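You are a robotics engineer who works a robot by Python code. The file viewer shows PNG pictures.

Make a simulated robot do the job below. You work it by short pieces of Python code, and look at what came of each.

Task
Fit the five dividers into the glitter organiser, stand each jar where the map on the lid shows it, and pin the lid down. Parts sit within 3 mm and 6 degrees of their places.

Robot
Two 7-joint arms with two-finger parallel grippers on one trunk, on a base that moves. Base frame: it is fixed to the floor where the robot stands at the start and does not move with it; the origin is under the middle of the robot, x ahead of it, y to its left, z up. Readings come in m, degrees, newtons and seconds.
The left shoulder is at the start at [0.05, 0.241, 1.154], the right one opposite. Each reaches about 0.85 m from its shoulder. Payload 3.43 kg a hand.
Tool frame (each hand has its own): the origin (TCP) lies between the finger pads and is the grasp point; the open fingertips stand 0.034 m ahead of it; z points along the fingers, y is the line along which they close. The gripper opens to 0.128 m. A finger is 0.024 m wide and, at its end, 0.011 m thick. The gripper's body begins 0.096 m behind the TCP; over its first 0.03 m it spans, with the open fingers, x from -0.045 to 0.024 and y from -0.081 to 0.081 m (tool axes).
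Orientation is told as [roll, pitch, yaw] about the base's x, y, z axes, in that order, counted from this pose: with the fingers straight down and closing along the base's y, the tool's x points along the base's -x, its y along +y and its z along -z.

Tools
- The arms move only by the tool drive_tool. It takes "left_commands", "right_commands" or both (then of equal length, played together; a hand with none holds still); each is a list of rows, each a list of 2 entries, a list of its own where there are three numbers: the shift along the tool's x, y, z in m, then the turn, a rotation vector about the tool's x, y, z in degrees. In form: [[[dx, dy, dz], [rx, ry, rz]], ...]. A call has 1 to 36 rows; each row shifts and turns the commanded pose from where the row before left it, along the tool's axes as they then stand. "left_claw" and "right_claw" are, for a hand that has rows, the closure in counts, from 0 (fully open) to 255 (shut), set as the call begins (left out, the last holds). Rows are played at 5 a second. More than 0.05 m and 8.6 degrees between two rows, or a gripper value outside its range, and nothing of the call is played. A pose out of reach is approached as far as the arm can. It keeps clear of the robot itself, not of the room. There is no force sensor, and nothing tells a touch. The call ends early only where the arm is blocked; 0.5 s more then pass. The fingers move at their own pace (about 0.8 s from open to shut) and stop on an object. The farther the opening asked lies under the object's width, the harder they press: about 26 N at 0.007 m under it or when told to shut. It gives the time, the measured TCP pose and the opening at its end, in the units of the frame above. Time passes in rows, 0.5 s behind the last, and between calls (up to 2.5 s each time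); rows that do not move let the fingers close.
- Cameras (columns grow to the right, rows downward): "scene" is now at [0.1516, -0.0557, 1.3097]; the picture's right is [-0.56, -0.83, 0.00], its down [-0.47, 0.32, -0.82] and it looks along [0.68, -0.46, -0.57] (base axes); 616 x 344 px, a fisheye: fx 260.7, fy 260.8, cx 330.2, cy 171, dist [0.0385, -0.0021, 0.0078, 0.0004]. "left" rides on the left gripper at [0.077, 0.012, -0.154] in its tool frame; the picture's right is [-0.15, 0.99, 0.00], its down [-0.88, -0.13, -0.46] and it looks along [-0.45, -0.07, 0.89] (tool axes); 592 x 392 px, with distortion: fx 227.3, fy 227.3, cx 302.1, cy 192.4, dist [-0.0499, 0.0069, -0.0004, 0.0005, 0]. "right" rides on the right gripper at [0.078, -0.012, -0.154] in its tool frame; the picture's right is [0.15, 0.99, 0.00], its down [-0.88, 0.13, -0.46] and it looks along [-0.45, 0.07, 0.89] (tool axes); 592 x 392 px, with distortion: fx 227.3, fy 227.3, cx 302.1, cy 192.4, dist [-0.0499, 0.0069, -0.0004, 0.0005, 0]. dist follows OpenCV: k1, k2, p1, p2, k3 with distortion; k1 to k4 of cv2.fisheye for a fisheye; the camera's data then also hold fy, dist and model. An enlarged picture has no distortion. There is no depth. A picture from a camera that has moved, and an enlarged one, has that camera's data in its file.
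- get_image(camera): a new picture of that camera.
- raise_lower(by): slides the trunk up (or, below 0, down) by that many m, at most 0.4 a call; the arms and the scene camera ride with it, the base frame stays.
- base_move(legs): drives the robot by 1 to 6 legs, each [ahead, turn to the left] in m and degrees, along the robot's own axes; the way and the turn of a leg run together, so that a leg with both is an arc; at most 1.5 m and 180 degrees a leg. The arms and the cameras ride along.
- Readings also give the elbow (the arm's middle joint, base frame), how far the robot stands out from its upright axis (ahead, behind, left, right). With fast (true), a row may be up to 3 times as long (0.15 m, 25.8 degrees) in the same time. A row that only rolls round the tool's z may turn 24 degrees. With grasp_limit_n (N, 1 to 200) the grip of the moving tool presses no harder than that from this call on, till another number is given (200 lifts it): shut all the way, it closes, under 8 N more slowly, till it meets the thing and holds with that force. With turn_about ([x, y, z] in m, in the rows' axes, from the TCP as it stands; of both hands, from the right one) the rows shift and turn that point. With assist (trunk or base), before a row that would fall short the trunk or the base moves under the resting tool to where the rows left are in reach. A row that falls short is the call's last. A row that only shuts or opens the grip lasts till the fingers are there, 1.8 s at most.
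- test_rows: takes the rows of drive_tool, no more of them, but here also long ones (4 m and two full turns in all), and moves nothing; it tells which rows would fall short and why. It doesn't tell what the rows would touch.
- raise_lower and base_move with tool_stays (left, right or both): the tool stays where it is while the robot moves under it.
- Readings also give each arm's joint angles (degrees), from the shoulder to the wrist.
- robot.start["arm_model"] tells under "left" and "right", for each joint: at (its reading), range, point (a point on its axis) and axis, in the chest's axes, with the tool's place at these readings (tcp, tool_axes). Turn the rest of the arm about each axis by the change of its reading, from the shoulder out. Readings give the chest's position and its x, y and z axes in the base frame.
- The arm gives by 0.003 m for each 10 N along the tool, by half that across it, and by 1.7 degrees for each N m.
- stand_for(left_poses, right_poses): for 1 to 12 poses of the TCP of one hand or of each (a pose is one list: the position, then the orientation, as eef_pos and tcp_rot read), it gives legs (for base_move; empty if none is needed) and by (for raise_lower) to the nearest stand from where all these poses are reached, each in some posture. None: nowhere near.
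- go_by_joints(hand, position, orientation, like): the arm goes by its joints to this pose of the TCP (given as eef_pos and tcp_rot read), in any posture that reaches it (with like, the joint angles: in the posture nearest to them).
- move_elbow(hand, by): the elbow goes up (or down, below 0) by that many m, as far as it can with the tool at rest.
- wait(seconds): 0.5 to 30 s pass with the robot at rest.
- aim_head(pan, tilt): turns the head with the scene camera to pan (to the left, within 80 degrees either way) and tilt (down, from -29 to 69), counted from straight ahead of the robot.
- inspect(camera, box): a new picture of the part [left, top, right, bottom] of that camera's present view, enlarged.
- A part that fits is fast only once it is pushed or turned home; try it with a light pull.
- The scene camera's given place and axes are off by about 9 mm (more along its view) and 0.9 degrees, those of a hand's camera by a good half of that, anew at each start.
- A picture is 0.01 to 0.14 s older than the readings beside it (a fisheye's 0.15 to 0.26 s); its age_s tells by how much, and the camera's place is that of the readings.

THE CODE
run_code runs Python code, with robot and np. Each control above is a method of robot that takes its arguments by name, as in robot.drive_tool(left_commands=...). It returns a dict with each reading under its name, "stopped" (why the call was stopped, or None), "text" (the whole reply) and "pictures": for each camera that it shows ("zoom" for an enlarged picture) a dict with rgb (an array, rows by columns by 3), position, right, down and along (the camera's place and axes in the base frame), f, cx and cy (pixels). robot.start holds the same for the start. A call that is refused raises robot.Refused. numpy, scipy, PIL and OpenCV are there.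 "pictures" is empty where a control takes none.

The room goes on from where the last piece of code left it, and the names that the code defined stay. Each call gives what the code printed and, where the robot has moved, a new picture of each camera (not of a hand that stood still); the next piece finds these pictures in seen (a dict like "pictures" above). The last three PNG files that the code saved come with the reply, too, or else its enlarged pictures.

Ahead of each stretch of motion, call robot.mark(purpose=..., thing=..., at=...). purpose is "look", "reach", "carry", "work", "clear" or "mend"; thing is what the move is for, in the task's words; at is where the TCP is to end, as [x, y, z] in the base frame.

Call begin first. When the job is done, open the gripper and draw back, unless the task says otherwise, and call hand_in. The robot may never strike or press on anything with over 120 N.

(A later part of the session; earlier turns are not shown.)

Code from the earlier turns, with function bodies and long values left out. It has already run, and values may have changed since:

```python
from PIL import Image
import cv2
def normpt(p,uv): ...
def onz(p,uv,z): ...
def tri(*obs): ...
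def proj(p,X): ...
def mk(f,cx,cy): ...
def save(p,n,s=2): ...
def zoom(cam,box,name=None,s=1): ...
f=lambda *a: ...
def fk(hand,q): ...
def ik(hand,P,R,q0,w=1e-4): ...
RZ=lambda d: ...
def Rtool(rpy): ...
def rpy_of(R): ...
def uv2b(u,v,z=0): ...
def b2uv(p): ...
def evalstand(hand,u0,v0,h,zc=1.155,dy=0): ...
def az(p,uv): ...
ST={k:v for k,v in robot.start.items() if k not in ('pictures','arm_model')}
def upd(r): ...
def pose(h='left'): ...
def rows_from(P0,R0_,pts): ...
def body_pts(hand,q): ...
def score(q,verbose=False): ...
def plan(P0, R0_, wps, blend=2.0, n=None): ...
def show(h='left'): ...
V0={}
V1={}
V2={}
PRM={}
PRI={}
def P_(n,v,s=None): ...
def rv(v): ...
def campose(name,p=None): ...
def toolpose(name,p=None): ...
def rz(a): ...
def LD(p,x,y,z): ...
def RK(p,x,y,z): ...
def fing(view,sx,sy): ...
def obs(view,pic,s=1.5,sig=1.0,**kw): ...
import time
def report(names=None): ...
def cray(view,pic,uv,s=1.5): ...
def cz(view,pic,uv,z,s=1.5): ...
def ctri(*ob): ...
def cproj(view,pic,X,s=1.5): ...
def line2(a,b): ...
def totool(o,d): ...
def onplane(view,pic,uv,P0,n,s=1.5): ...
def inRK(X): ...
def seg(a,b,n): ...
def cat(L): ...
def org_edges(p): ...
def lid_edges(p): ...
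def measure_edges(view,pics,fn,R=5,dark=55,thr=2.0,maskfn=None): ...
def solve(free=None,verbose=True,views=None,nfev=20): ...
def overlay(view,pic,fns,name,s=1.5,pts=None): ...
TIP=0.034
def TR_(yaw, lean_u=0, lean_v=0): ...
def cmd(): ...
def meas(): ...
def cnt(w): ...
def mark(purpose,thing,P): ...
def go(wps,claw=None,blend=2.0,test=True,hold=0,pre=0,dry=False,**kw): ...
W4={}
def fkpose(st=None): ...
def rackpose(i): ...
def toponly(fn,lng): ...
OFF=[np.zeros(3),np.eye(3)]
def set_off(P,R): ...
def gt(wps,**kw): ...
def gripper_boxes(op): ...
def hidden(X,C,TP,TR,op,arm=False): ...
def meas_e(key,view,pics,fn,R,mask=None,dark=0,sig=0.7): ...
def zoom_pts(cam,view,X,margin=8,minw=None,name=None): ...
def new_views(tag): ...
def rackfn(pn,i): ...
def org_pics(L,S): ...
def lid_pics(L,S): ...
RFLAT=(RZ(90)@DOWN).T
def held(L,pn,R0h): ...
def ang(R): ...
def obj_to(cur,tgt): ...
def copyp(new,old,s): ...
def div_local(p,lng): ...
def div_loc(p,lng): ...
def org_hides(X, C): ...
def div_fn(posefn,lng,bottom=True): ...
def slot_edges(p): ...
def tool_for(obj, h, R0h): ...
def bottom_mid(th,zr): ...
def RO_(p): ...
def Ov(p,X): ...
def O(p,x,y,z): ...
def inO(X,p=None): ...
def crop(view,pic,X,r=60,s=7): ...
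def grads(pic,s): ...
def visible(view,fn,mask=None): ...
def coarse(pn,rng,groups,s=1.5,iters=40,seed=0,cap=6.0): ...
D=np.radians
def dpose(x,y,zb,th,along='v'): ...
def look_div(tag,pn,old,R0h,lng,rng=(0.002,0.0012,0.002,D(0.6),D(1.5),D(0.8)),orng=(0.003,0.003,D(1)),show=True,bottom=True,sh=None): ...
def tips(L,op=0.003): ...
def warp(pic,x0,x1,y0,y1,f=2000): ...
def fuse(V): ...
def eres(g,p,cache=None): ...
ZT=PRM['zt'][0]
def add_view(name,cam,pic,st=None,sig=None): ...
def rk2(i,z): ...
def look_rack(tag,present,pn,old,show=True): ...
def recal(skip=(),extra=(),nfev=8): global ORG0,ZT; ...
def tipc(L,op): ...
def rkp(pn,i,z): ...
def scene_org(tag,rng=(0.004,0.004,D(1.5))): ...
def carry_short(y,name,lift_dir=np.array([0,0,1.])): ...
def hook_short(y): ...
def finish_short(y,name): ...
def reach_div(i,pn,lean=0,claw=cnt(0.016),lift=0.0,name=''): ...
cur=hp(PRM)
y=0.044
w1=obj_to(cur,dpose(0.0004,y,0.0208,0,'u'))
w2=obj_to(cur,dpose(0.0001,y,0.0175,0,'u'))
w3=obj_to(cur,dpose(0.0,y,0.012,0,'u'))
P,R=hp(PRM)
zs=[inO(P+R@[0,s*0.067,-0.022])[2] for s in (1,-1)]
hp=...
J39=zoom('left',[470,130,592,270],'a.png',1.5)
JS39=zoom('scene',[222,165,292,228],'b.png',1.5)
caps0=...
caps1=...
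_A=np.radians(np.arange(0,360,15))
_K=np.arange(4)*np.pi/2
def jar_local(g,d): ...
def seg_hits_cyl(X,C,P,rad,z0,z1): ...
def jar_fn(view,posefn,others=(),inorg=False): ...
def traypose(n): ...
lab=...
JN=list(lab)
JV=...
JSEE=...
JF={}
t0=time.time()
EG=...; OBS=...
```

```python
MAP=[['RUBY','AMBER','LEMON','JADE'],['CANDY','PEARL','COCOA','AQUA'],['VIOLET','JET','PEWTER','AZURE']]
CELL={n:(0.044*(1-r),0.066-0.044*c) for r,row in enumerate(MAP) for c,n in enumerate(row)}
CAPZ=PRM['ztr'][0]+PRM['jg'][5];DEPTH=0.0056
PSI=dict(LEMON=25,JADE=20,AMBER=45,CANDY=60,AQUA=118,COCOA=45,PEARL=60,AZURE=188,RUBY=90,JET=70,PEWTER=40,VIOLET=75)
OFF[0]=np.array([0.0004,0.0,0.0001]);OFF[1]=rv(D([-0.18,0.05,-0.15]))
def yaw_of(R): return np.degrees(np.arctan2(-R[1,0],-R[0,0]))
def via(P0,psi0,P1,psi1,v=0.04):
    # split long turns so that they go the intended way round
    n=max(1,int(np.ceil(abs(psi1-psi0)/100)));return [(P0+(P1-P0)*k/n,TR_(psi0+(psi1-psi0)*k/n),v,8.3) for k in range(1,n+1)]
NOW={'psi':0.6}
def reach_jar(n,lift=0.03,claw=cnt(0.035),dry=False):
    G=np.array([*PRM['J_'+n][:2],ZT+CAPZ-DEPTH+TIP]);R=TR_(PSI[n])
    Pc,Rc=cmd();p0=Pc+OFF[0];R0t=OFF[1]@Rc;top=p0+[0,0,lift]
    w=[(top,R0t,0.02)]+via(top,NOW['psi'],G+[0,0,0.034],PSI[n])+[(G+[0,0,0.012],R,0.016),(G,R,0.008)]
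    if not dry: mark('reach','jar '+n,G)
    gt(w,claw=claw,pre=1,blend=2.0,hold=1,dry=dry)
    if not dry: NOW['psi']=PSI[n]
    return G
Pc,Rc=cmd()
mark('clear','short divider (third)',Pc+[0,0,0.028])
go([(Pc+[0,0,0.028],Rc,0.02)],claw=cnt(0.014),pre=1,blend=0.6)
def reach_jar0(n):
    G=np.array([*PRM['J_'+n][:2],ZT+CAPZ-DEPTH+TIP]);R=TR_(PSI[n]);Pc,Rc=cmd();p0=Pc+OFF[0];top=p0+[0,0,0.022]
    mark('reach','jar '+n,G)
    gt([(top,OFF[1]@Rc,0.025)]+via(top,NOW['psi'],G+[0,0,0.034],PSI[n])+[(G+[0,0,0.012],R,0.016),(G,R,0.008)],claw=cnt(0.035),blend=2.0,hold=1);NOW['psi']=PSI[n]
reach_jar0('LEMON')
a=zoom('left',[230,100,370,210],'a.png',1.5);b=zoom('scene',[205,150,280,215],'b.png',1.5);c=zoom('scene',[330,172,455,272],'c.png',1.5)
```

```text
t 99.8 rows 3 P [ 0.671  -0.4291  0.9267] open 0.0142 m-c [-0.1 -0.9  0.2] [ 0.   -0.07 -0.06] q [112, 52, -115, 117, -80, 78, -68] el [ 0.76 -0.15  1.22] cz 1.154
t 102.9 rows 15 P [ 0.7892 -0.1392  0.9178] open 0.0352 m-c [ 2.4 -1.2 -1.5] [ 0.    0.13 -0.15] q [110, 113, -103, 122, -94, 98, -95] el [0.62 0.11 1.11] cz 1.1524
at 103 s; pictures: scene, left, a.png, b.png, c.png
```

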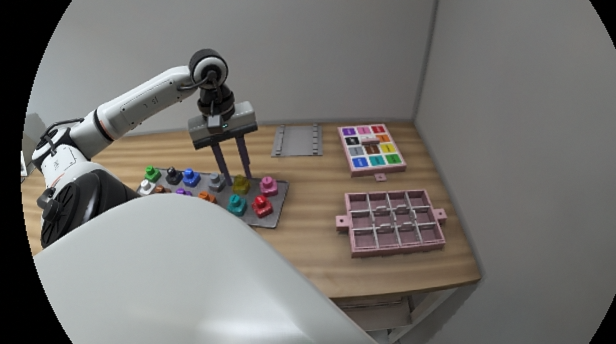

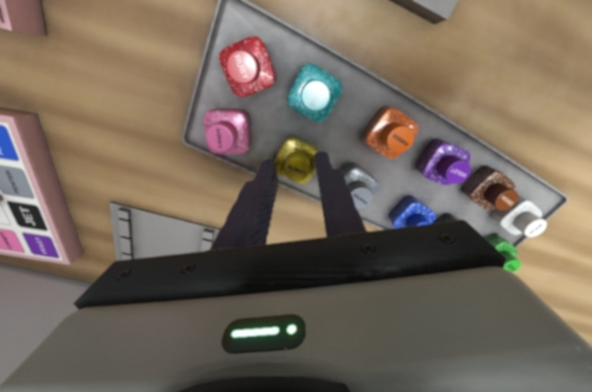

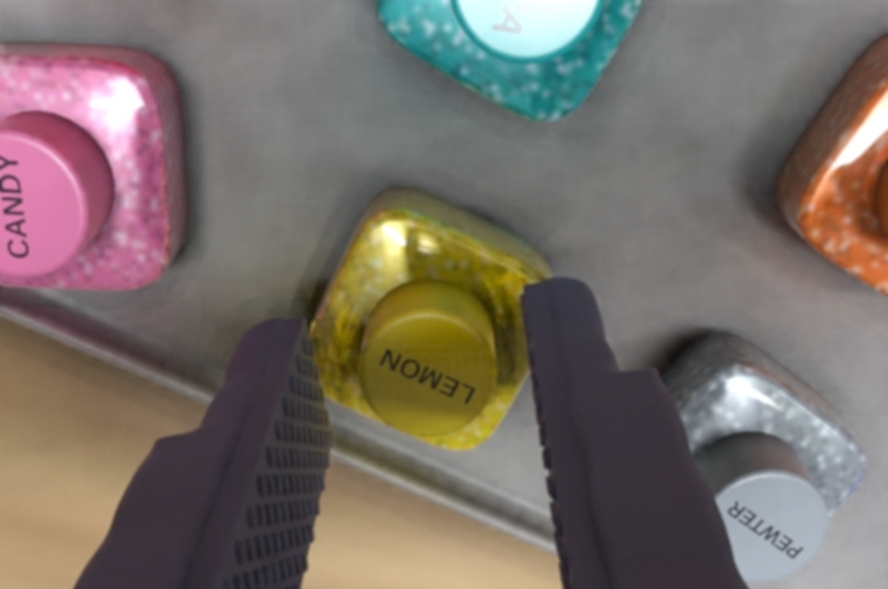

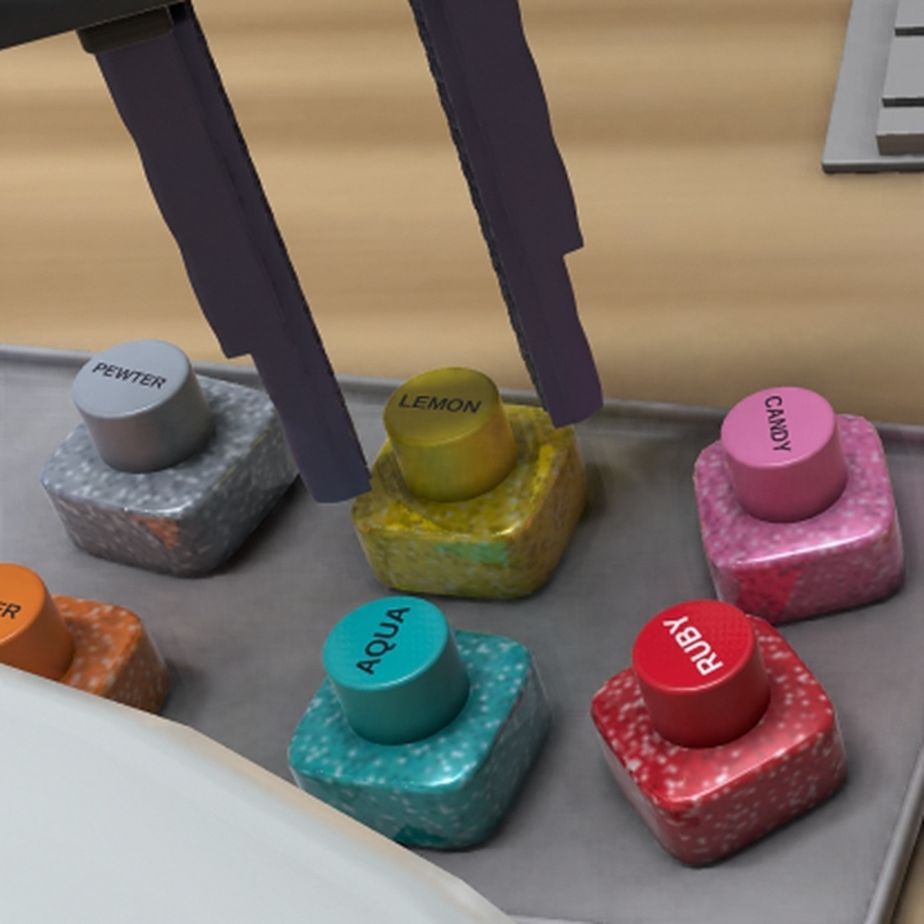

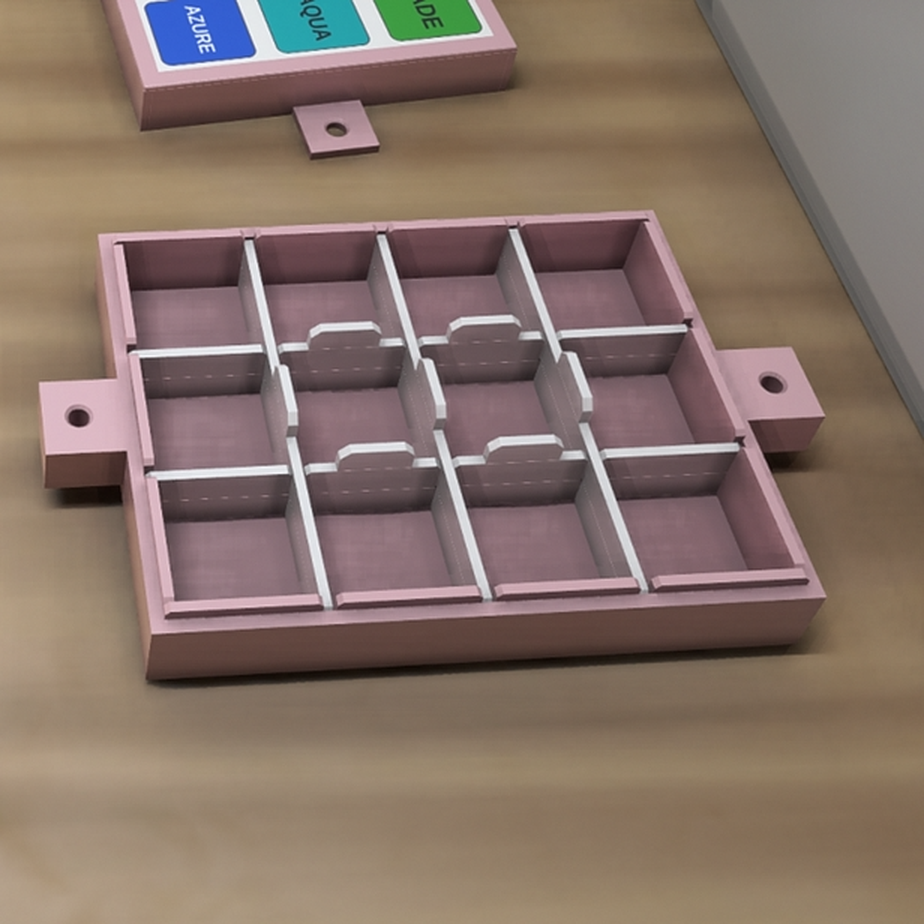

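```python
def others_of(n,pool): return [traypose(m)(PRM)[0] for m in pool if m!=n and np.linalg.norm(PRM['J_'+m][:2]-PRM['J_'+n][:2])<0.1]
def solve_sub(free,keys,verbose=False,nfev=8):
    global EG,OBS
    keep,ob=EG,OBS;EG={k:keep[k] for k in keys};OBS=[]
    try: solve(free=free,verbose=verbose,nfev=nfev)
    finally: EG,OBS=keep,ob
def jar_pts(n): P=traypose(n)(PRM)[0];return [P+[x,y,z] for x in (-0.022,0.022) for y in (-0.022,0.022) for z in (0,0.04)]
S,sp=scene_org('40');L='L40';g=robot.get_image(camera='left')['pictures']['left'];add_view(L,'left',g,ST);seen['left']=g
ll,_=lid_pics(L,S)
seeL=['RUBY','CANDY','AQUA','LEMON','AMBER','PEWTER','VIOLET','COCOA','PEARL','AZURE']
JV[L]=[zoom_pts('left',L,jar_pts(a)+jar_pts(b),margin=3) for a,b in (('RUBY','CANDY'),('AQUA','LEMON'),('AMBER','PEWTER'),('VIOLET','AZURE'),('COCOA','PEARL'))]
for n in seeL: JF[L,n]=jar_fn(L,traypose(n),others_of(n,JN))
for R_ in (7,5,3):
    for n in seeL: meas_e((L,'J',n),L,JV[L],JF[L,n],R_)
    meas_e((L,'l'),L,ll,lid_edges,R_)
    solve_sub(['view_'+L],[k for k in EG if k[0]==L])
solve_sub(['jg','ztr','view_'+L]+['J_'+n for n in JN],[k for k in EG if k[1]=='J' or k[0]==L])
report(['jg','ztr','view_L40'])
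for n in JN: print(n,PRM['J_'+n][:2],round(np.degrees(PRM['J_'+n][2]),1),end=' | ')
TP,TR=toolpose(L);print('\ntool-cmd',(TP-cmd()[0])*1000,'tip rel cap top',(TP+TR@[0,0,TIP]-traypose('LEMON')(PRM)[0]-[0,0,PRM['jg'][5]])*1000)
overlay(L,JV[L][1],[JF[L,n] for n in seeL],'a.png');overlay(L,JV[L][4],[JF[L,n] for n in seeL],'b.png');
```

```text
org [ 0.673  -0.4723  0.0104] moved [-0.16  0.37 -0.04]
jg [0.0191 0.0089 0.0203 0.0009 0.0114 0.0387] +- [0.     0.0001 0.0003 0.0002 0.     0.0001]
ztr [0.0011] +- [0.0001]
view_L40 [-0.64  0.23 -0.06] [-0.12 -0.07 -0.02] +- [0. 0. 0.] [0.01 0.03 0.01]
JADE [0.8331 0.1364] -22.6 | JET [0.8234 0.06  ] 75.1 | AZURE [0.8152 0.004 ] 164.8 | VIOLET [0.7483 0.0023] -3.8 | COCOA [0.7593 0.0671] -14.5 | PEARL [0.7787 0.1231] -106.8 | PEWTER [ 0.7981 -0.0732] -18.9 | LEMON [ 0.7872 -0.138 ] -10.1 | CANDY [ 0.7783 -0.207 ] -77.3 | AMBER [ 0.7371 -0.0626] -13.9 | AQUA [ 0.7253 -0.1407] 77.7 | RUBY [ 0.7217 -0.1985] 126.0 | 
tool-cmd [ 1.5005 -0.2158 -1.0729] tip rel cap top [ 1.1113 -0.1848 -6.7927]
at 103 s; pictures: a.png, b.png
```

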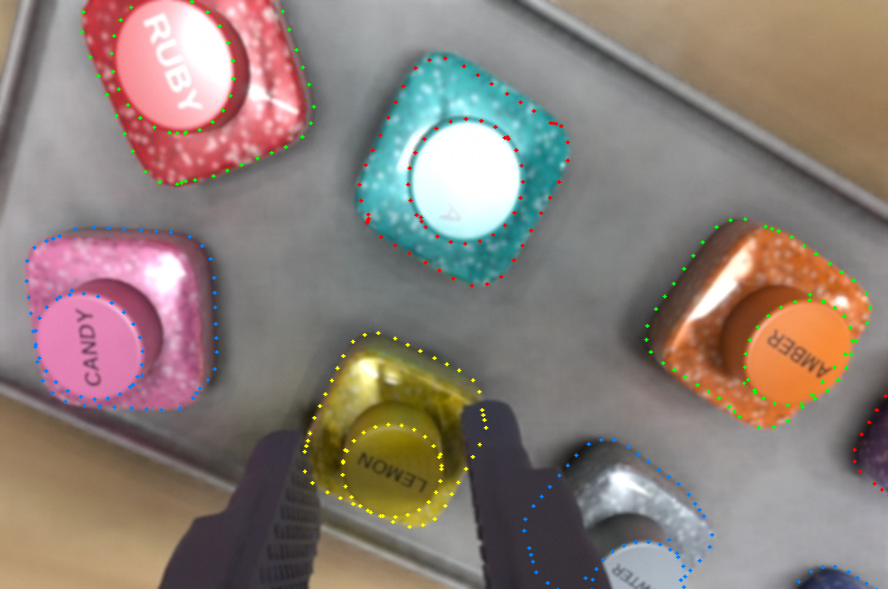

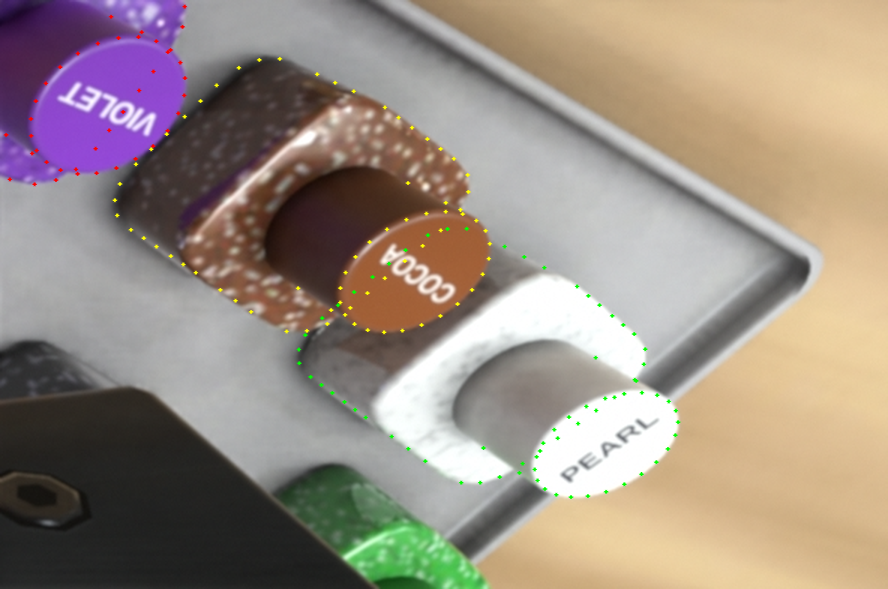

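```python
HJ={}
def carry_jar(n,h0=None):
    g=PRM['jg'];R0h=TR_(PSI[n]).T@rz(PRM['J_'+n][2]);h=np.array([0,0,TIP+g[5]-DEPTH,0,0,0]) if h0 is None else h0
    HJ[n]=(h,R0h);x,y=CELL[n]
    dpsi=np.degrees(PRM['org'][2]-PRM['J_'+n][2]);psq=PSI[n]+dpsi
    hov=tool_for((O(PRM,x,y,0.0385),rz(PRM['org'][2])),h,R0h)
    Pc,Rc=cmd();p0=Pc+OFF[0];R0t=OFF[1]@Rc;top=p0+[0,0,0.056]
    mark('carry','jar '+n+' to its cell',hov[0]-[0,0,0.0343])
    gt([(p0+[0,0,0.012],R0t,0.012),(top,R0t,0.03)]+via(top,PSI[n],hov[0]+[0,0,0.022],psq)+[hov+(0.012,)],claw=255,pre=1,blend=2,hold=2)
    NOW['psi']=psq
def look_org(tag,orng=(0.002,0.002,D(0.7))):
    L,S=new_views(tag);lp,sp=org_pics(L,S);ll,sl=lid_pics(L,S) if LIDTHERE else ([],[])
    PRM['orgt'][:]=0;o0=PRM['org'].copy()
    if LIDTHERE:
        for R_ in (4,3):
            meas_e((L,'l'),L,ll,lid_edges,R_);meas_e((S,'l'),S,sl,lid_edges,3)
            solve(free=['view_'+L,'view_'+S],views=[L,S],verbose=False)
    coarse('org',orng,[(S,sp,org_edges)],iters=10)
    for R_ in (9,4,3):
        meas_e((L,'o'),L,lp,org_edges,R_);meas_e((S,'o'),S,sp,org_edges,3)
        solve(free=['org','view_'+L,'view_'+S],views=[L,S],verbose=False)
    eo=[np.median(np.abs(eres(EG[(v,'o')],PRM))).round(2) for v in (L,S)]
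    TP,TR=toolpose(L);print('org moved',np.round((PRM['org']-o0)*[1000,1000,57.3],2),'fit',eo,'tool-cmd',np.round((TP-cmd()[0])*1000,2),np.round(ang(TR@cmd()[1].T),2))
    return L,S,lp,sp
LIDTHERE=True
def look_jar(n,tag,free_g=False):
    L,S,lp,sp=look_org(tag)
    h,R0h=HJ[n];pn='hj'+tag;PRM.pop(pn,None);P_(pn,h.copy(),[0.002,0.0006,0.0015,D(0.5),D(1.5),D(3)])
    hp=held(L,pn,R0h);P,R=hp(PRM);X=[P+[x,y,z] for x in (-0.026,0.026) for y in (-0.026,0.026) for z in (0,0.04)]
    lj=[zoom_pts('left',L,X,margin=6)];sj=[zoom_pts('scene',S,X,margin=6)]
    FL,FS=jar_fn(L,hp),jar_fn(S,hp)
    coarse(pn,(0.0025,0.0008,0.002,0,0,D(4)),[(L,lj,FL),(S,sj,FS)],iters=15)
    for R_ in (4,3):
        meas_e((L,'h'),L,lj,FL,R_+2);meas_e((S,'h'),S,sj,FS,R_)
        solve(free=[pn,'view_'+L,'view_'+S]+(['jg'] if free_g else []),views=[L,S],verbose=False)
    P,R=hp(PRM);x,y=CELL[n]
    print(n,'in hand',np.round(PRM[pn]*([1000]*3+[57.3]*3),2),'base rel cell',np.round((inO(P)-[x,y,0])*1000,2),'rot',np.round(ang(RO_(PRM).T@R),2),'fit',[(len(e),np.median(np.abs(e)).round(2)) for e in (eres(EG[(v,'h')],PRM) for v in (L,S))])
    A_=overlay(L,lj[0],[FL],None);B_=overlay(S,sj[0],[FS],None)
    Image.fromarray(np.hstack([A_[:,150:738],cv2.resize(B_,(A_.shape[0],A_.shape[0]),interpolation=cv2.INTER_AREA)])).save('a.png')
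    return hp,L,S
carry_jar('LEMON',np.array([0.001,0,TIP+0.0387-0.0065,0,0,0]))
JG0=PRM['jg'].copy()
hp,L,S=look_jar('LEMON','41')
```

```text
t 107.3 rows 19 P [ 0.7178 -0.4936  0.9545] open 0.021 m-c [ 0.1 -0.4 -1.3] [-0.14 -0.17 -0.35] q [101, 45, -98, 98, -83, 89, -42] el [ 0.76 -0.2   1.19] cz 1.1539
org moved [-0.29 -0.07 -0.04] fit [np.float64(0.18), np.float64(0.1)] tool-cmd [ 0.33  0.02 -0.39] [-0.21 -0.11 -0.39]
LEMON in hand [ 1.1  -0.2  64.94  0.47 -0.22 -0.69] base rel cell [ 0.49 -0.03 39.35] rot [-0.36 -0.58  0.49] fit [(34, np.float64(0.59)), (35, np.float64(1.01))]
at 107 s; pictures: scene, left, a.png
```

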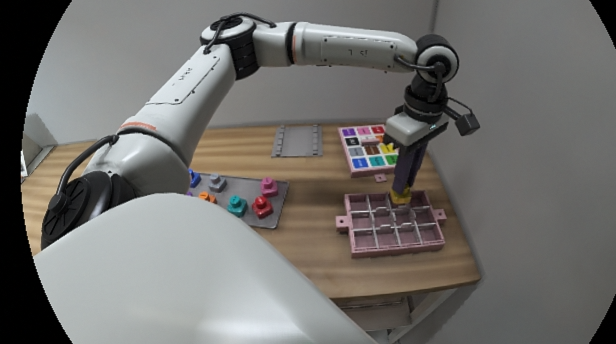

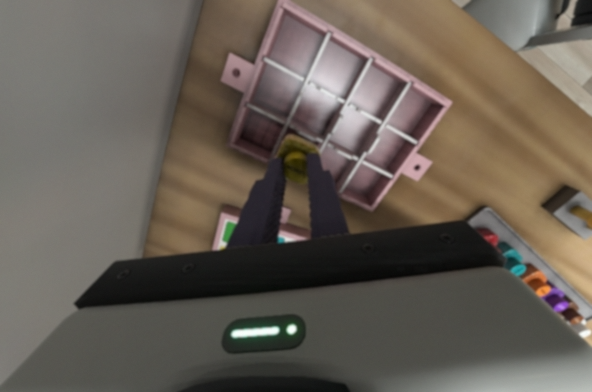

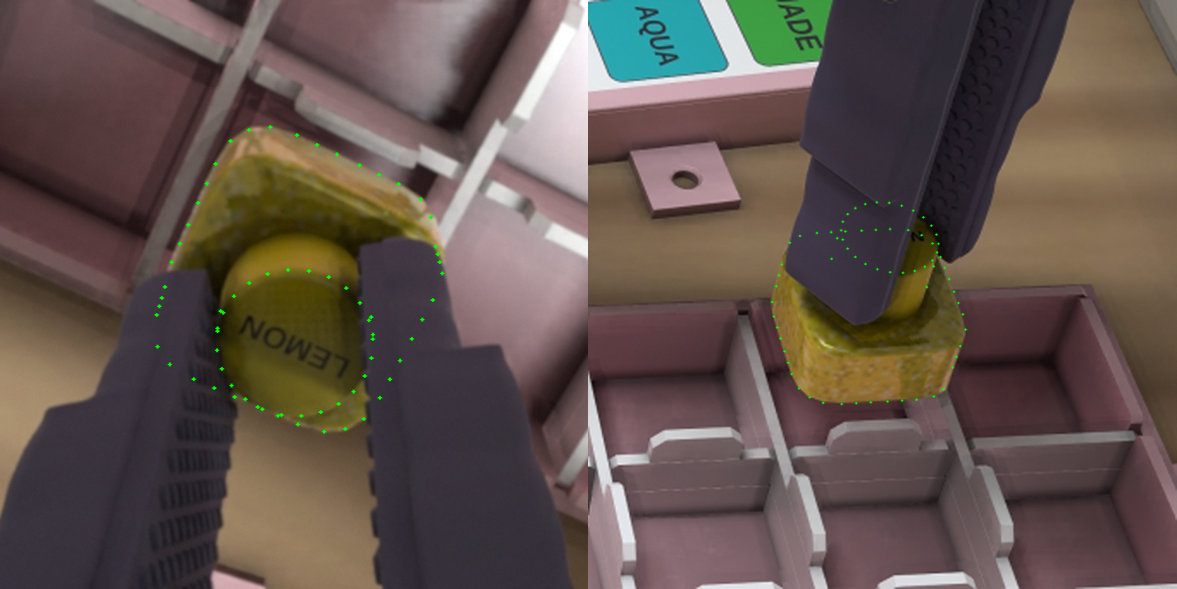

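```python
PRI['jg']=(np.array([0.019,0.0088,0.0203,0.0015,0.0112,0.038]),np.array([0.0002,0.0005,0.001,0.0005,0.0002,0.0015]))
pn='hj41'
for R_ in (4,3):
    for v in (L,S): g=EG[(v,'h')];meas_e((v,'h'),v,g['pics'],g['fn'],R_+(2 if v==L else 0))
    solve(free=[pn,'jg'],views=[L,S],verbose=R_==3)
report(['jg']);P,R=hp(PRM);print(np.round(PRM[pn]*([1000]*3+[57.3]*3),2),(inO(P)-[*CELL['LEMON'],0])*1000,ang(RO_(PRM).T@R))
overlay(S,EG[(S,'h')]['pics'][0],[EG[(S,'h')]['fn']],'a.png');
```

```text
('L41', 'l') 8 med 0.31 out 1 | ('S41', 'l') 60 med 0.27 out 2 | ('L41', 'o') 153 med 0.22 out 1 | ('S41', 'o') 167 med 0.13 out 7 | ('L41', 'h') 35 med 0.36 out 0 | ('S41', 'h') 36 med 0.27 out 2 | 
jg [0.0194 0.009  0.0197 0.0016 0.0115 0.0376] +- [0.0001 0.0002 0.0006 0.0004 0.0001 0.0003]
[ 1.01 -0.17 64.83  0.26  0.2  -0.26] [ 0.5419  0.0379 39.4603] [-0.4323 -0.1172  0.0622]
at 107 s; pictures: a.png
```

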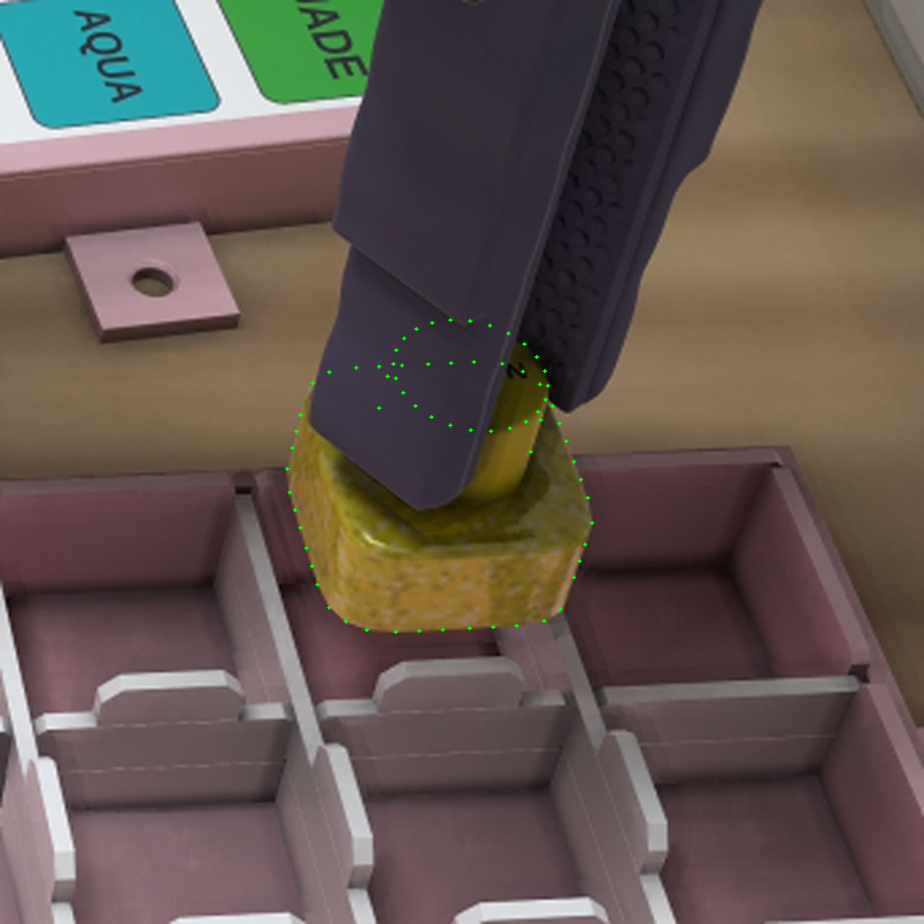

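```python
PRM['ztr'][0]=CAPZ-PRM['jg'][5];DEPTH=0.0052
cur=hp(PRM);x,y=CELL['LEMON'];RO=rz(PRM['org'][2])
w1=obj_to(cur,(O(PRM,x,y,0.0355),RO));w2=obj_to(cur,(O(PRM,x,y,0.020),RO))
go([w1+(0.004,),w2+(0.006,)],blend=0.8,hold=1)
L,S,lp,sp=look_org('42')
hp=held(L,'hj41',HJ['LEMON'][1]);P,R=hp(PRM);print((inO(P)-[x,y,0])*1000,ang(RO_(PRM).T@R))
X=[P+[a,b,z] for a in (-0.03,0.03) for b in (-0.03,0.03) for z in (0,0.04)]
overlay(L,zoom_pts('left',L,X),[jar_fn(L,hp)],'a.png');overlay(S,zoom_pts('scene',S,X),[jar_fn(S,hp)],'b.png');
```

```text
t 108.7 rows 6 P [ 0.7168 -0.4938  0.9354] open 0.021 m-c [-0.5 -0.  -0.9] [-0.16 -0.36 -0.38] q [99, 45, -99, 98, -84, 86, -41] el [ 0.76 -0.2   1.19] cz 1.1578
org moved [0.12 0.03 0.01] fit [np.float64(0.2), np.float64(0.1)] tool-cmd [ 0.29 -0.13  0.03] [-0.19 -0.32 -0.31]
[ 0.0282 -0.264  20.3399] [ 0.0909 -0.241   0.0648]
at 109 s; pictures: scene, left, a.png, b.png
```

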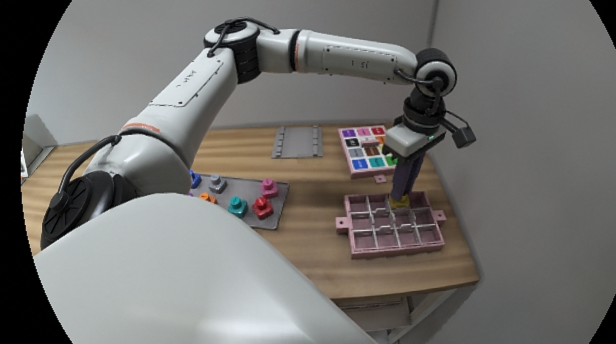

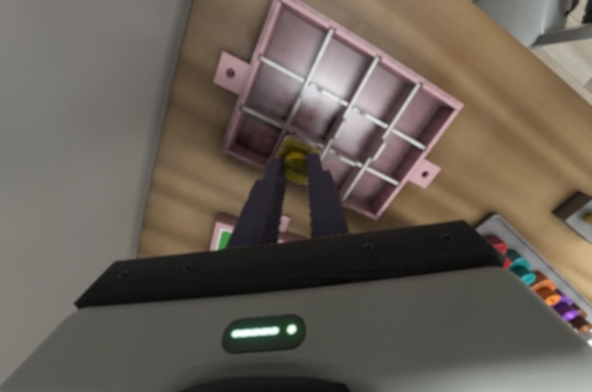

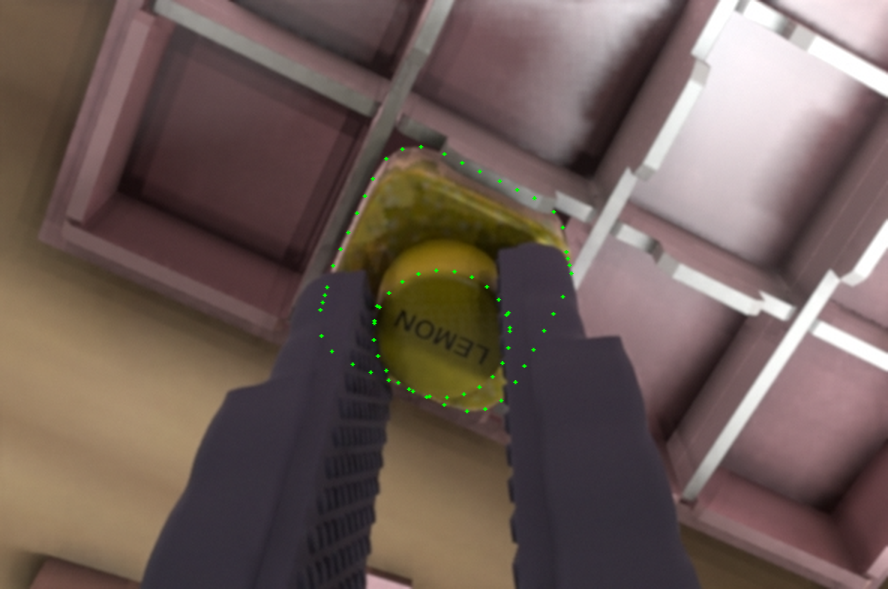

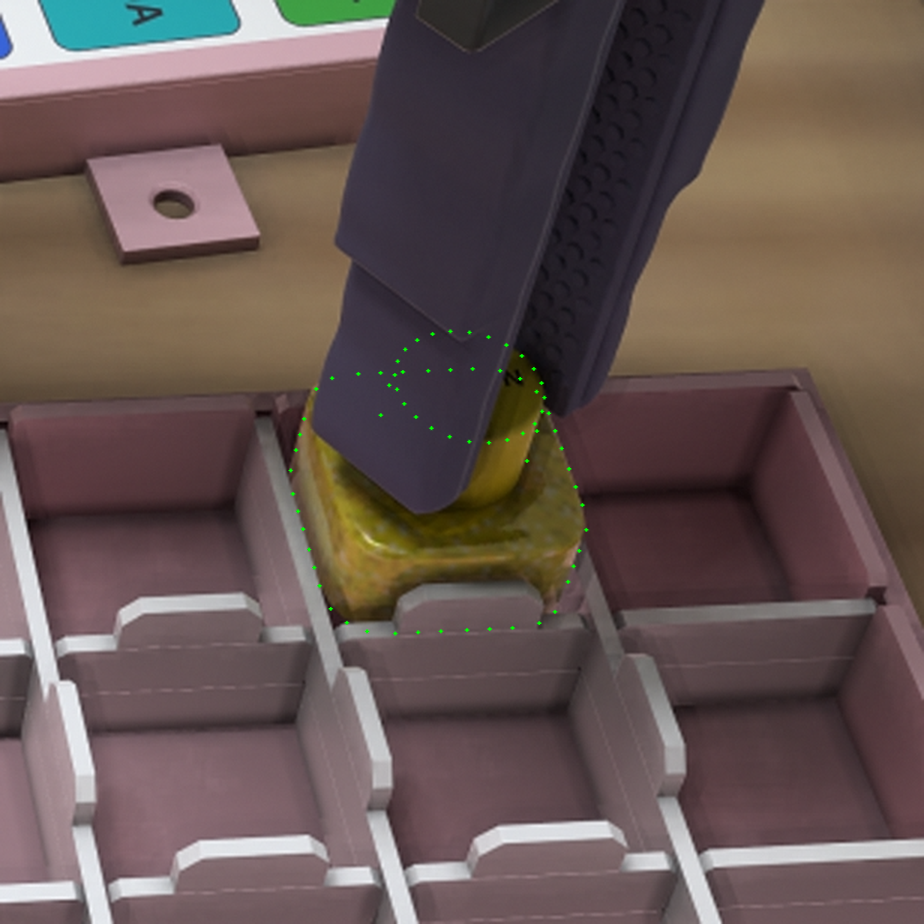

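```python
w=obj_to(hp(PRM),(O(PRM,x,y,0.0042),RO))
go([w+(0.007,)],blend=1.0)
def reach_jar(n,lift=0.03,claw=cnt(0.033),dry=False):
    G=np.array([*PRM['J_'+n][:2],ZT+CAPZ-DEPTH+TIP]);R=TR_(PSI[n])
    Pc,Rc=cmd();p0=Pc+OFF[0];R0t=OFF[1]@Rc;top=p0+[0,0,lift]
    w=[(top,R0t,0.018)]+via(top,NOW['psi'],G+[0,0,0.036],PSI[n])+[(G+[0,0,0.012],R,0.016),(G,R,0.008)]
    if not dry: mark('reach','jar '+n,G)
    gt(w,claw=claw,pre=1,blend=2.0,hold=1,dry=dry)
    if not dry: NOW['psi']=PSI[n]
    return G
def check_grasp(n,tag,left):
    L='L'+tag;g=robot.get_image(camera='left')['pictures']['left'];add_view(L,'left',g,ST);seen['left']=g
    near=sorted(left,key=lambda m:np.linalg.norm(PRM['J_'+m][:2]-PRM['J_'+n][:2]))[:4]
    pics=[p for p in [zoom_pts('left',L,jar_pts(m),margin=8) for m in near] if p];F={m:jar_fn(L,traypose(m),others_of(m,left)) for m in near}
    for R_ in (9,6,4):
        for m in near: meas_e((L,'J',m),L,pics,F[m],R_)
        solve_sub(['view_'+L],[(L,'J',m) for m in near])
    TP,TR=toolpose(L);P=traypose(n)(PRM)[0];h=TR.T@(P-TP)
    print(n,'jar in hand',np.round(h*1000,1),'depth',round((TIP+PRM['jg'][5]-h[2])*1000,1),'view',np.round(PRM['view_'+L][:3]*1000,1),'tool-cmd',np.round((TP-cmd()[0])*1000,1))
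    overlay(L,pics[0],[F[n]],'b.png')
    return np.array([h[0],0,h[2],0,0,0])
LEFT=[n for n in JN if n!='LEMON']
reach_jar('JADE');h0=check_grasp('JADE','43',LEFT)
c=zoom('scene',[330,172,455,272],'c.png',1.2)
```

```text
t 109.8 rows 4 P [ 0.7191 -0.4926  0.9204] open 0.021 m-c [1.6 0.8 0.2] [-0.11 -0.02 -0.2 ] q [97, 45, -100, 98, -85, 85, -42] el [ 0.77 -0.2   1.18] cz 1.1579
t 115.1 rows 25 P [0.836  0.1368 0.9168] open 0.033 m-c [ 3.4  0.4 -2.9] [-0.26 -0.3  -0.15] q [95, 130, -91, 86, -93, 92, -154] el [0.53 0.15 1.14] cz 1.1575
JADE jar in hand [ 1.6  1.8 63.7] depth 7.9 view [-1.2 -1.1  0.2] tool-cmd [ 2.2 -1.1 -2.6]
at 115 s; pictures: scene, left, b.png, c.png
```

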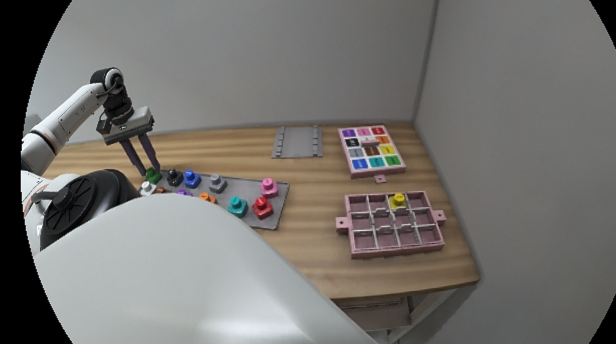

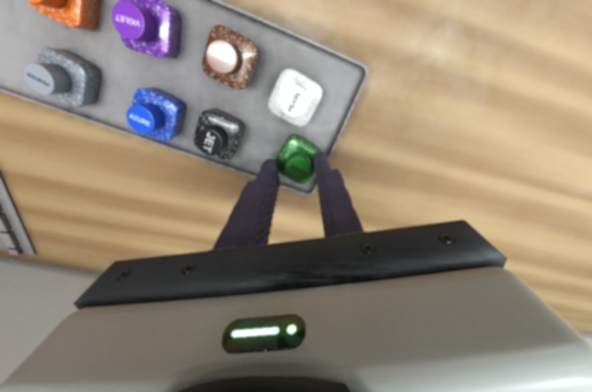

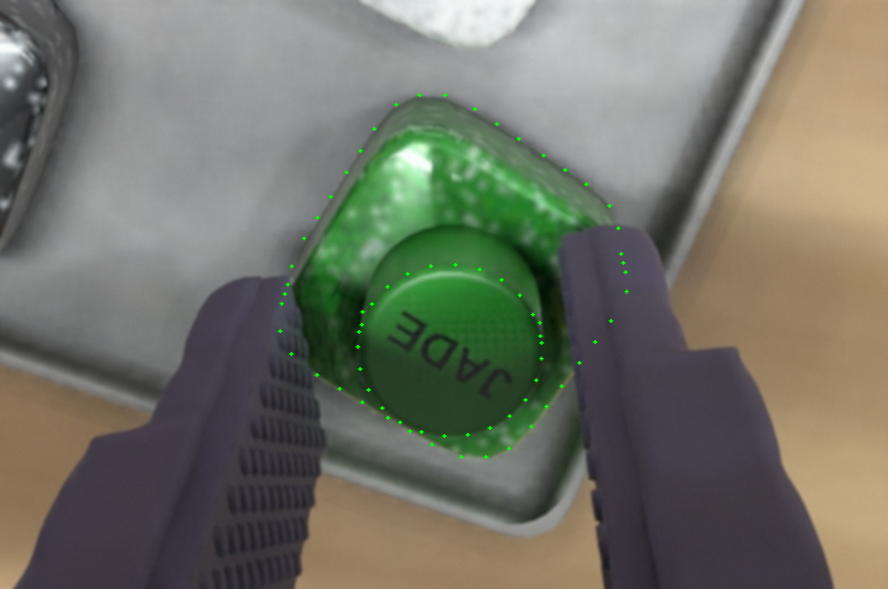

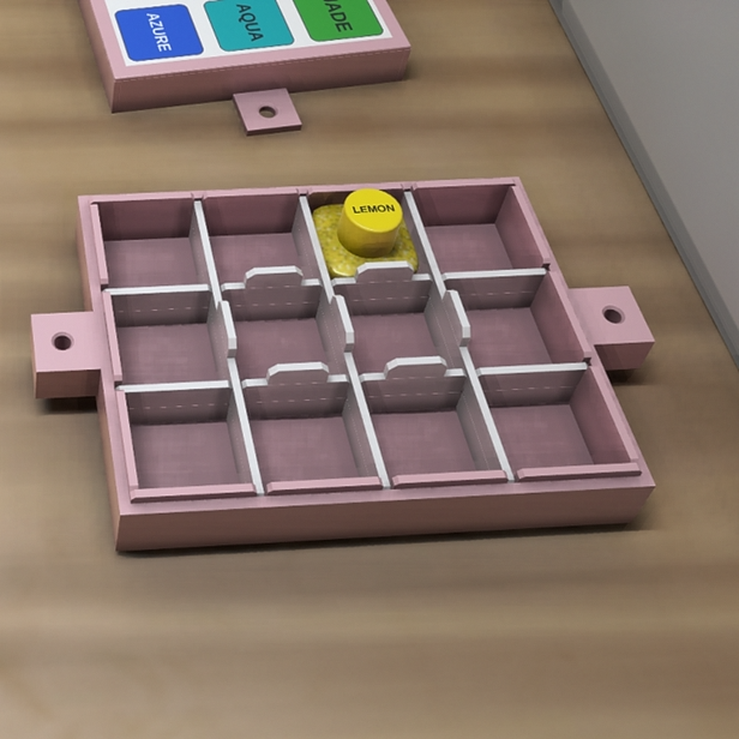

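```python
PRI['jg']=(PRM['jg'].copy(),np.full(6,1e-4))
carry_jar('JADE',h0)
hp,L,S=look_jar('JADE','44')
```

```text
t 121.5 rows 27 P [ 0.7171 -0.5365  0.9544] open 0.0214 m-c [-1.2  0.3  1.2] [-0.18 -0.09 -0.5 ] q [88, 37, -81, 88, -92, 98, -36] el [ 0.76 -0.24  1.15] cz 1.1567
org moved [-0.17 -0.01  0.  ] fit [np.float64(0.25), np.float64(0.12)] tool-cmd [0.08 0.42 0.78] [-0.21 -0.1  -0.46]
JADE in hand [ 1.44  0.19 63.43 -0.45  0.23 -1.36] base rel cell [ 0.03  0.62 39.44] rot [0.16 0.31 1.04] fit [(36, np.float64(0.48)), (37, np.float64(0.54))]
at 122 s; pictures: scene, left, a.png
```

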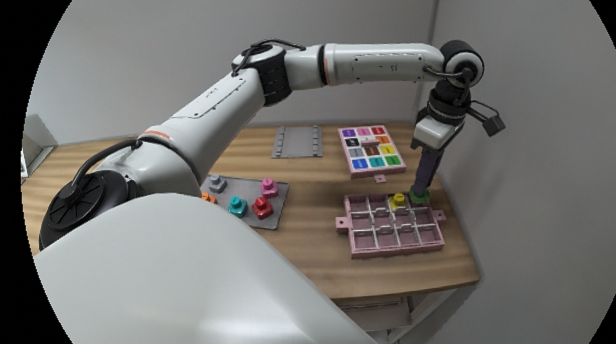

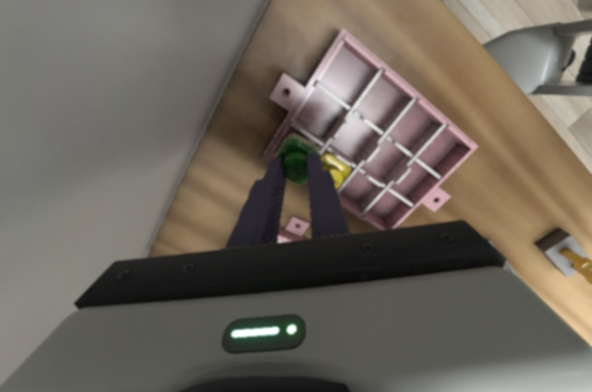

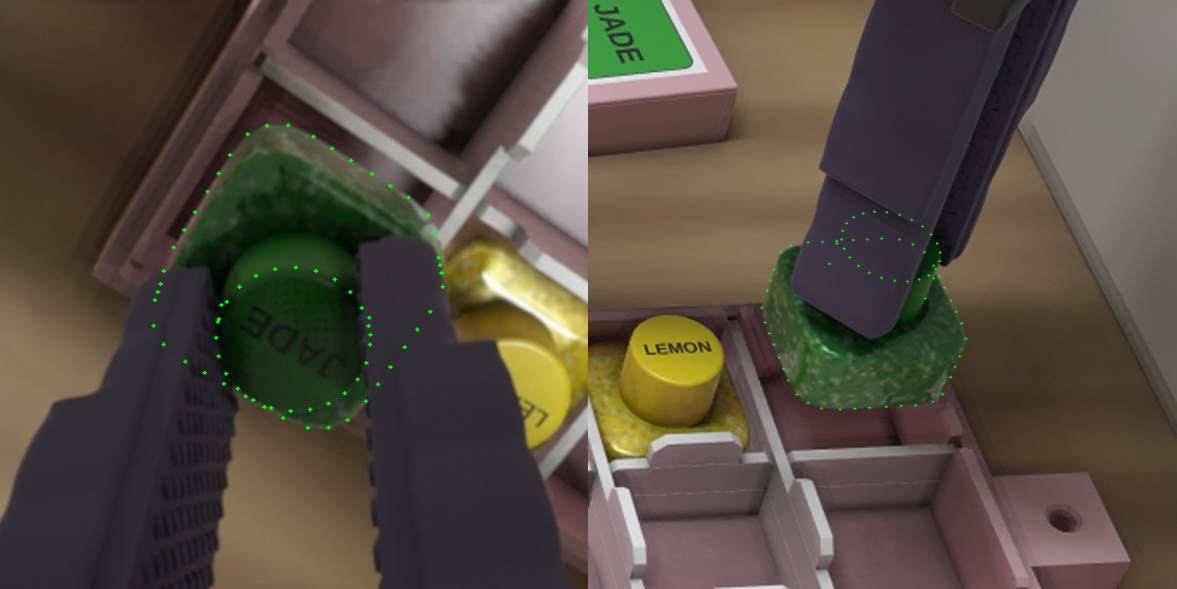

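```python
def fused():
    g=robot.get_image(camera='left')['pictures']['left'];add_view('Ltmp','left',g,ST);seen['left']=g;return toolpose('Ltmp')
def place_jar(n,L):
    cur=hp(PRM);x,y=CELL[n];RO=rz(PRM['org'][2]);e0=toolpose(L)[0]-cmd()[0]
    w1=obj_to(cur,(O(PRM,x,y,0.036),RO));w2=obj_to(cur,(O(PRM,x,y,0.021),RO));w3=obj_to(cur,(O(PRM,x,y,0.0040),RO))
    img0=EG[(L,'h')]['pics'][0]
    go([w1+(0.004,2.0),w2+(0.007,)],blend=0.7)
    e=fused()[0]-cmd()[0]-e0
    # has the jar moved in the grip?  compare the cap's picture
    P,R=held('Ltmp',[k for k in PRM if k=='hj'+L[1:]][0],HJ[n][1])(PRM);X=[P+[a,b,z] for a in (-0.026,0.026) for b in (-0.026,0.026) for z in (0,0.04)]
    img1=zoom_pts('left','Ltmp',X,margin=6)
    c=normpt(img1,cproj('Ltmp',img1,P+R@[0,0,PRM['jg'][5]],1)[0])[0]
    A_,B_=[cv2.cvtColor(warp(p,c[0]-0.045,c[0]+0.045,c[1]-0.05,c[1]+0.05,f=1500),cv2.COLOR_RGB2GRAY).astype(np.float32) for p in (img0,img1)]
    m=cv2.matchTemplate(B_,A_[20:-20,20:-20],cv2.TM_CCOEFF_NORMED);_,mx,_,loc=cv2.minMaxLoc(m);sh=(np.array(loc)-20)/1500*200
    print('  entry: drift',np.round(e*1000,1),'shift in grip mm',np.round(sh,1),round(mx,2))
    if e[2]>0.0022 or np.abs(sh).max()>0.6:
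        save(img1,'b.png',1.5);zoom('scene',[330,172,455,272],'c.png',1.5);raise RuntimeError('jar does not run freely')
    go([w3+(0.008,)],blend=0.9)
    LEFT.remove(n)
place_jar('JADE',L)
reach_jar('AMBER');h0=check_grasp('AMBER','45',LEFT)
c=zoom('scene',[330,172,455,272],'c.png',1.2)
```

```text
t 123.0 rows 4 P [ 0.7182 -0.5372  0.935 ] open 0.0214 m-c [0.3 0.  0.2] [-0.05 -0.2  -0.16] q [86, 37, -82, 89, -94, 96, -36] el [ 0.76 -0.24  1.14] cz 1.1567
  entry: drift [ 0.3 -0.4  0. ] shift in grip mm [0. 0.] 0.94
t 124.1 rows 4 P [ 0.7175 -0.5364  0.9182] open 0.0214 m-c [-0.4  0.9  0.4] [-0.05 -0.2  -0.16] q [85, 37, -83, 89, -95, 94, -36] el [ 0.76 -0.24  1.14] cz 1.1568
t 128.9 rows 21 P [ 0.7389 -0.0619  0.9194] open 0.0334 m-c [ 2.2  0.7 -0.3] [-0.32  0.05 -0.35] q [86, 131, -88, 130, -88, 88, -86] el [0.53 0.15 1.16] cz 1.1534
AMBER jar in hand [ 1.   1.1 66.8] depth 4.8 view [-0.6  0.1  0.6] tool-cmd [1.8 0.  0.5]
at 129 s; pictures: scene, left, b.png, c.png
```

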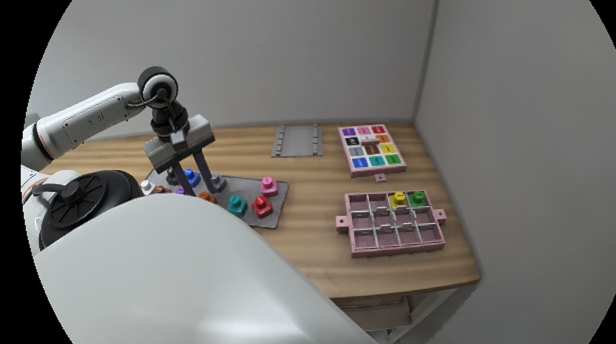

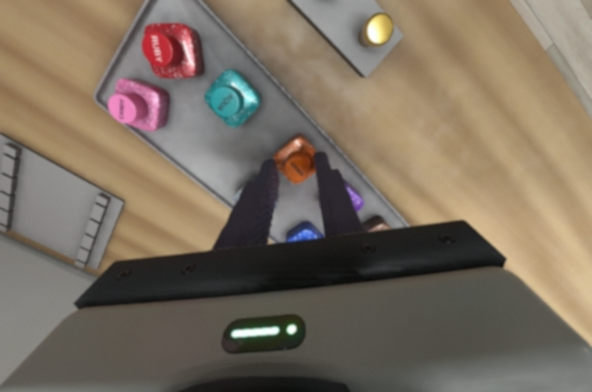

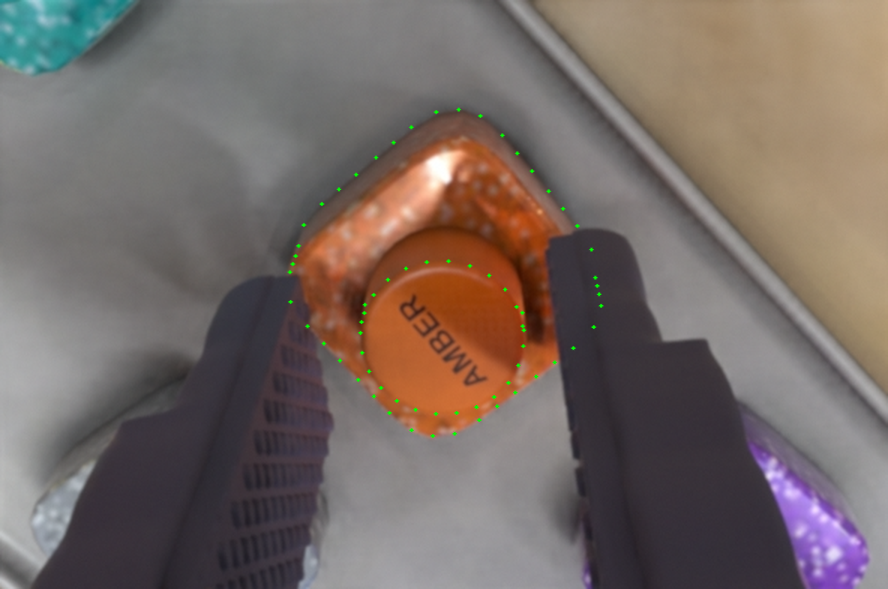

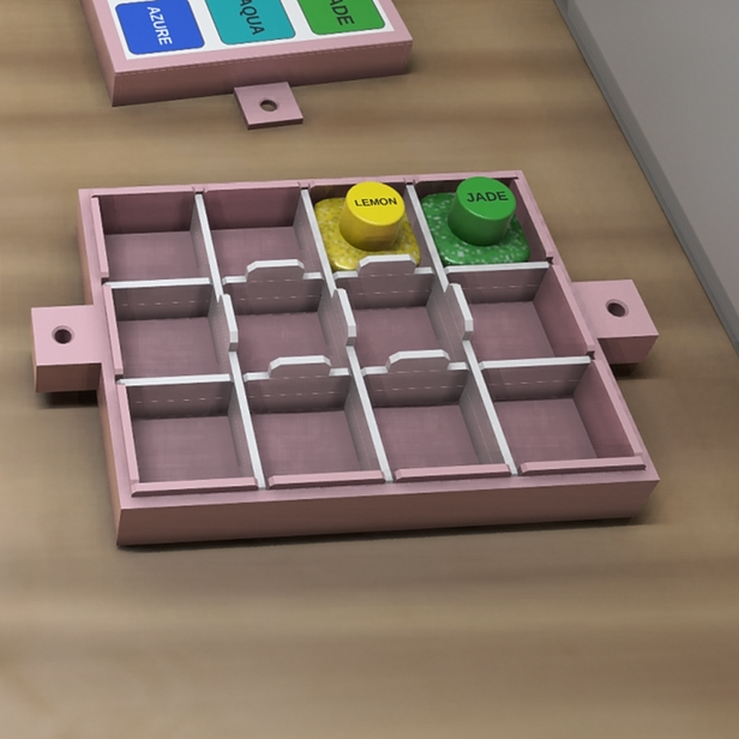

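```python
PINV={'L45':[zoom('left',[300,0,430,86])]}
carry_jar('AMBER',h0)
hp,L,S=look_jar('AMBER','46')
```

```text
t 133.3 rows 19 P [ 0.7173 -0.449   0.9577] open 0.0213 m-c [0.8 0.1 1.3] [-0.3   0.24 -0.31] q [83, 52, -74, 107, -91, 101, -17] el [ 0.77 -0.16  1.14] cz 1.1559
org moved [-0.01 -0.11  0.03] fit [np.float64(0.17), np.float64(0.09)] tool-cmd [0.68 0.08 1.28] [-0.21  0.15 -0.31]
AMBER in hand [ 1.04  0.23 65.85  0.11  0.45  1.04] base rel cell [-0.04  0.18 40.66] rot [-0.46  0.24 -1.23] fit [(38, np.float64(0.58)), (37, np.float64(0.43))]
at 133 s; pictures: scene, left, a.png
```

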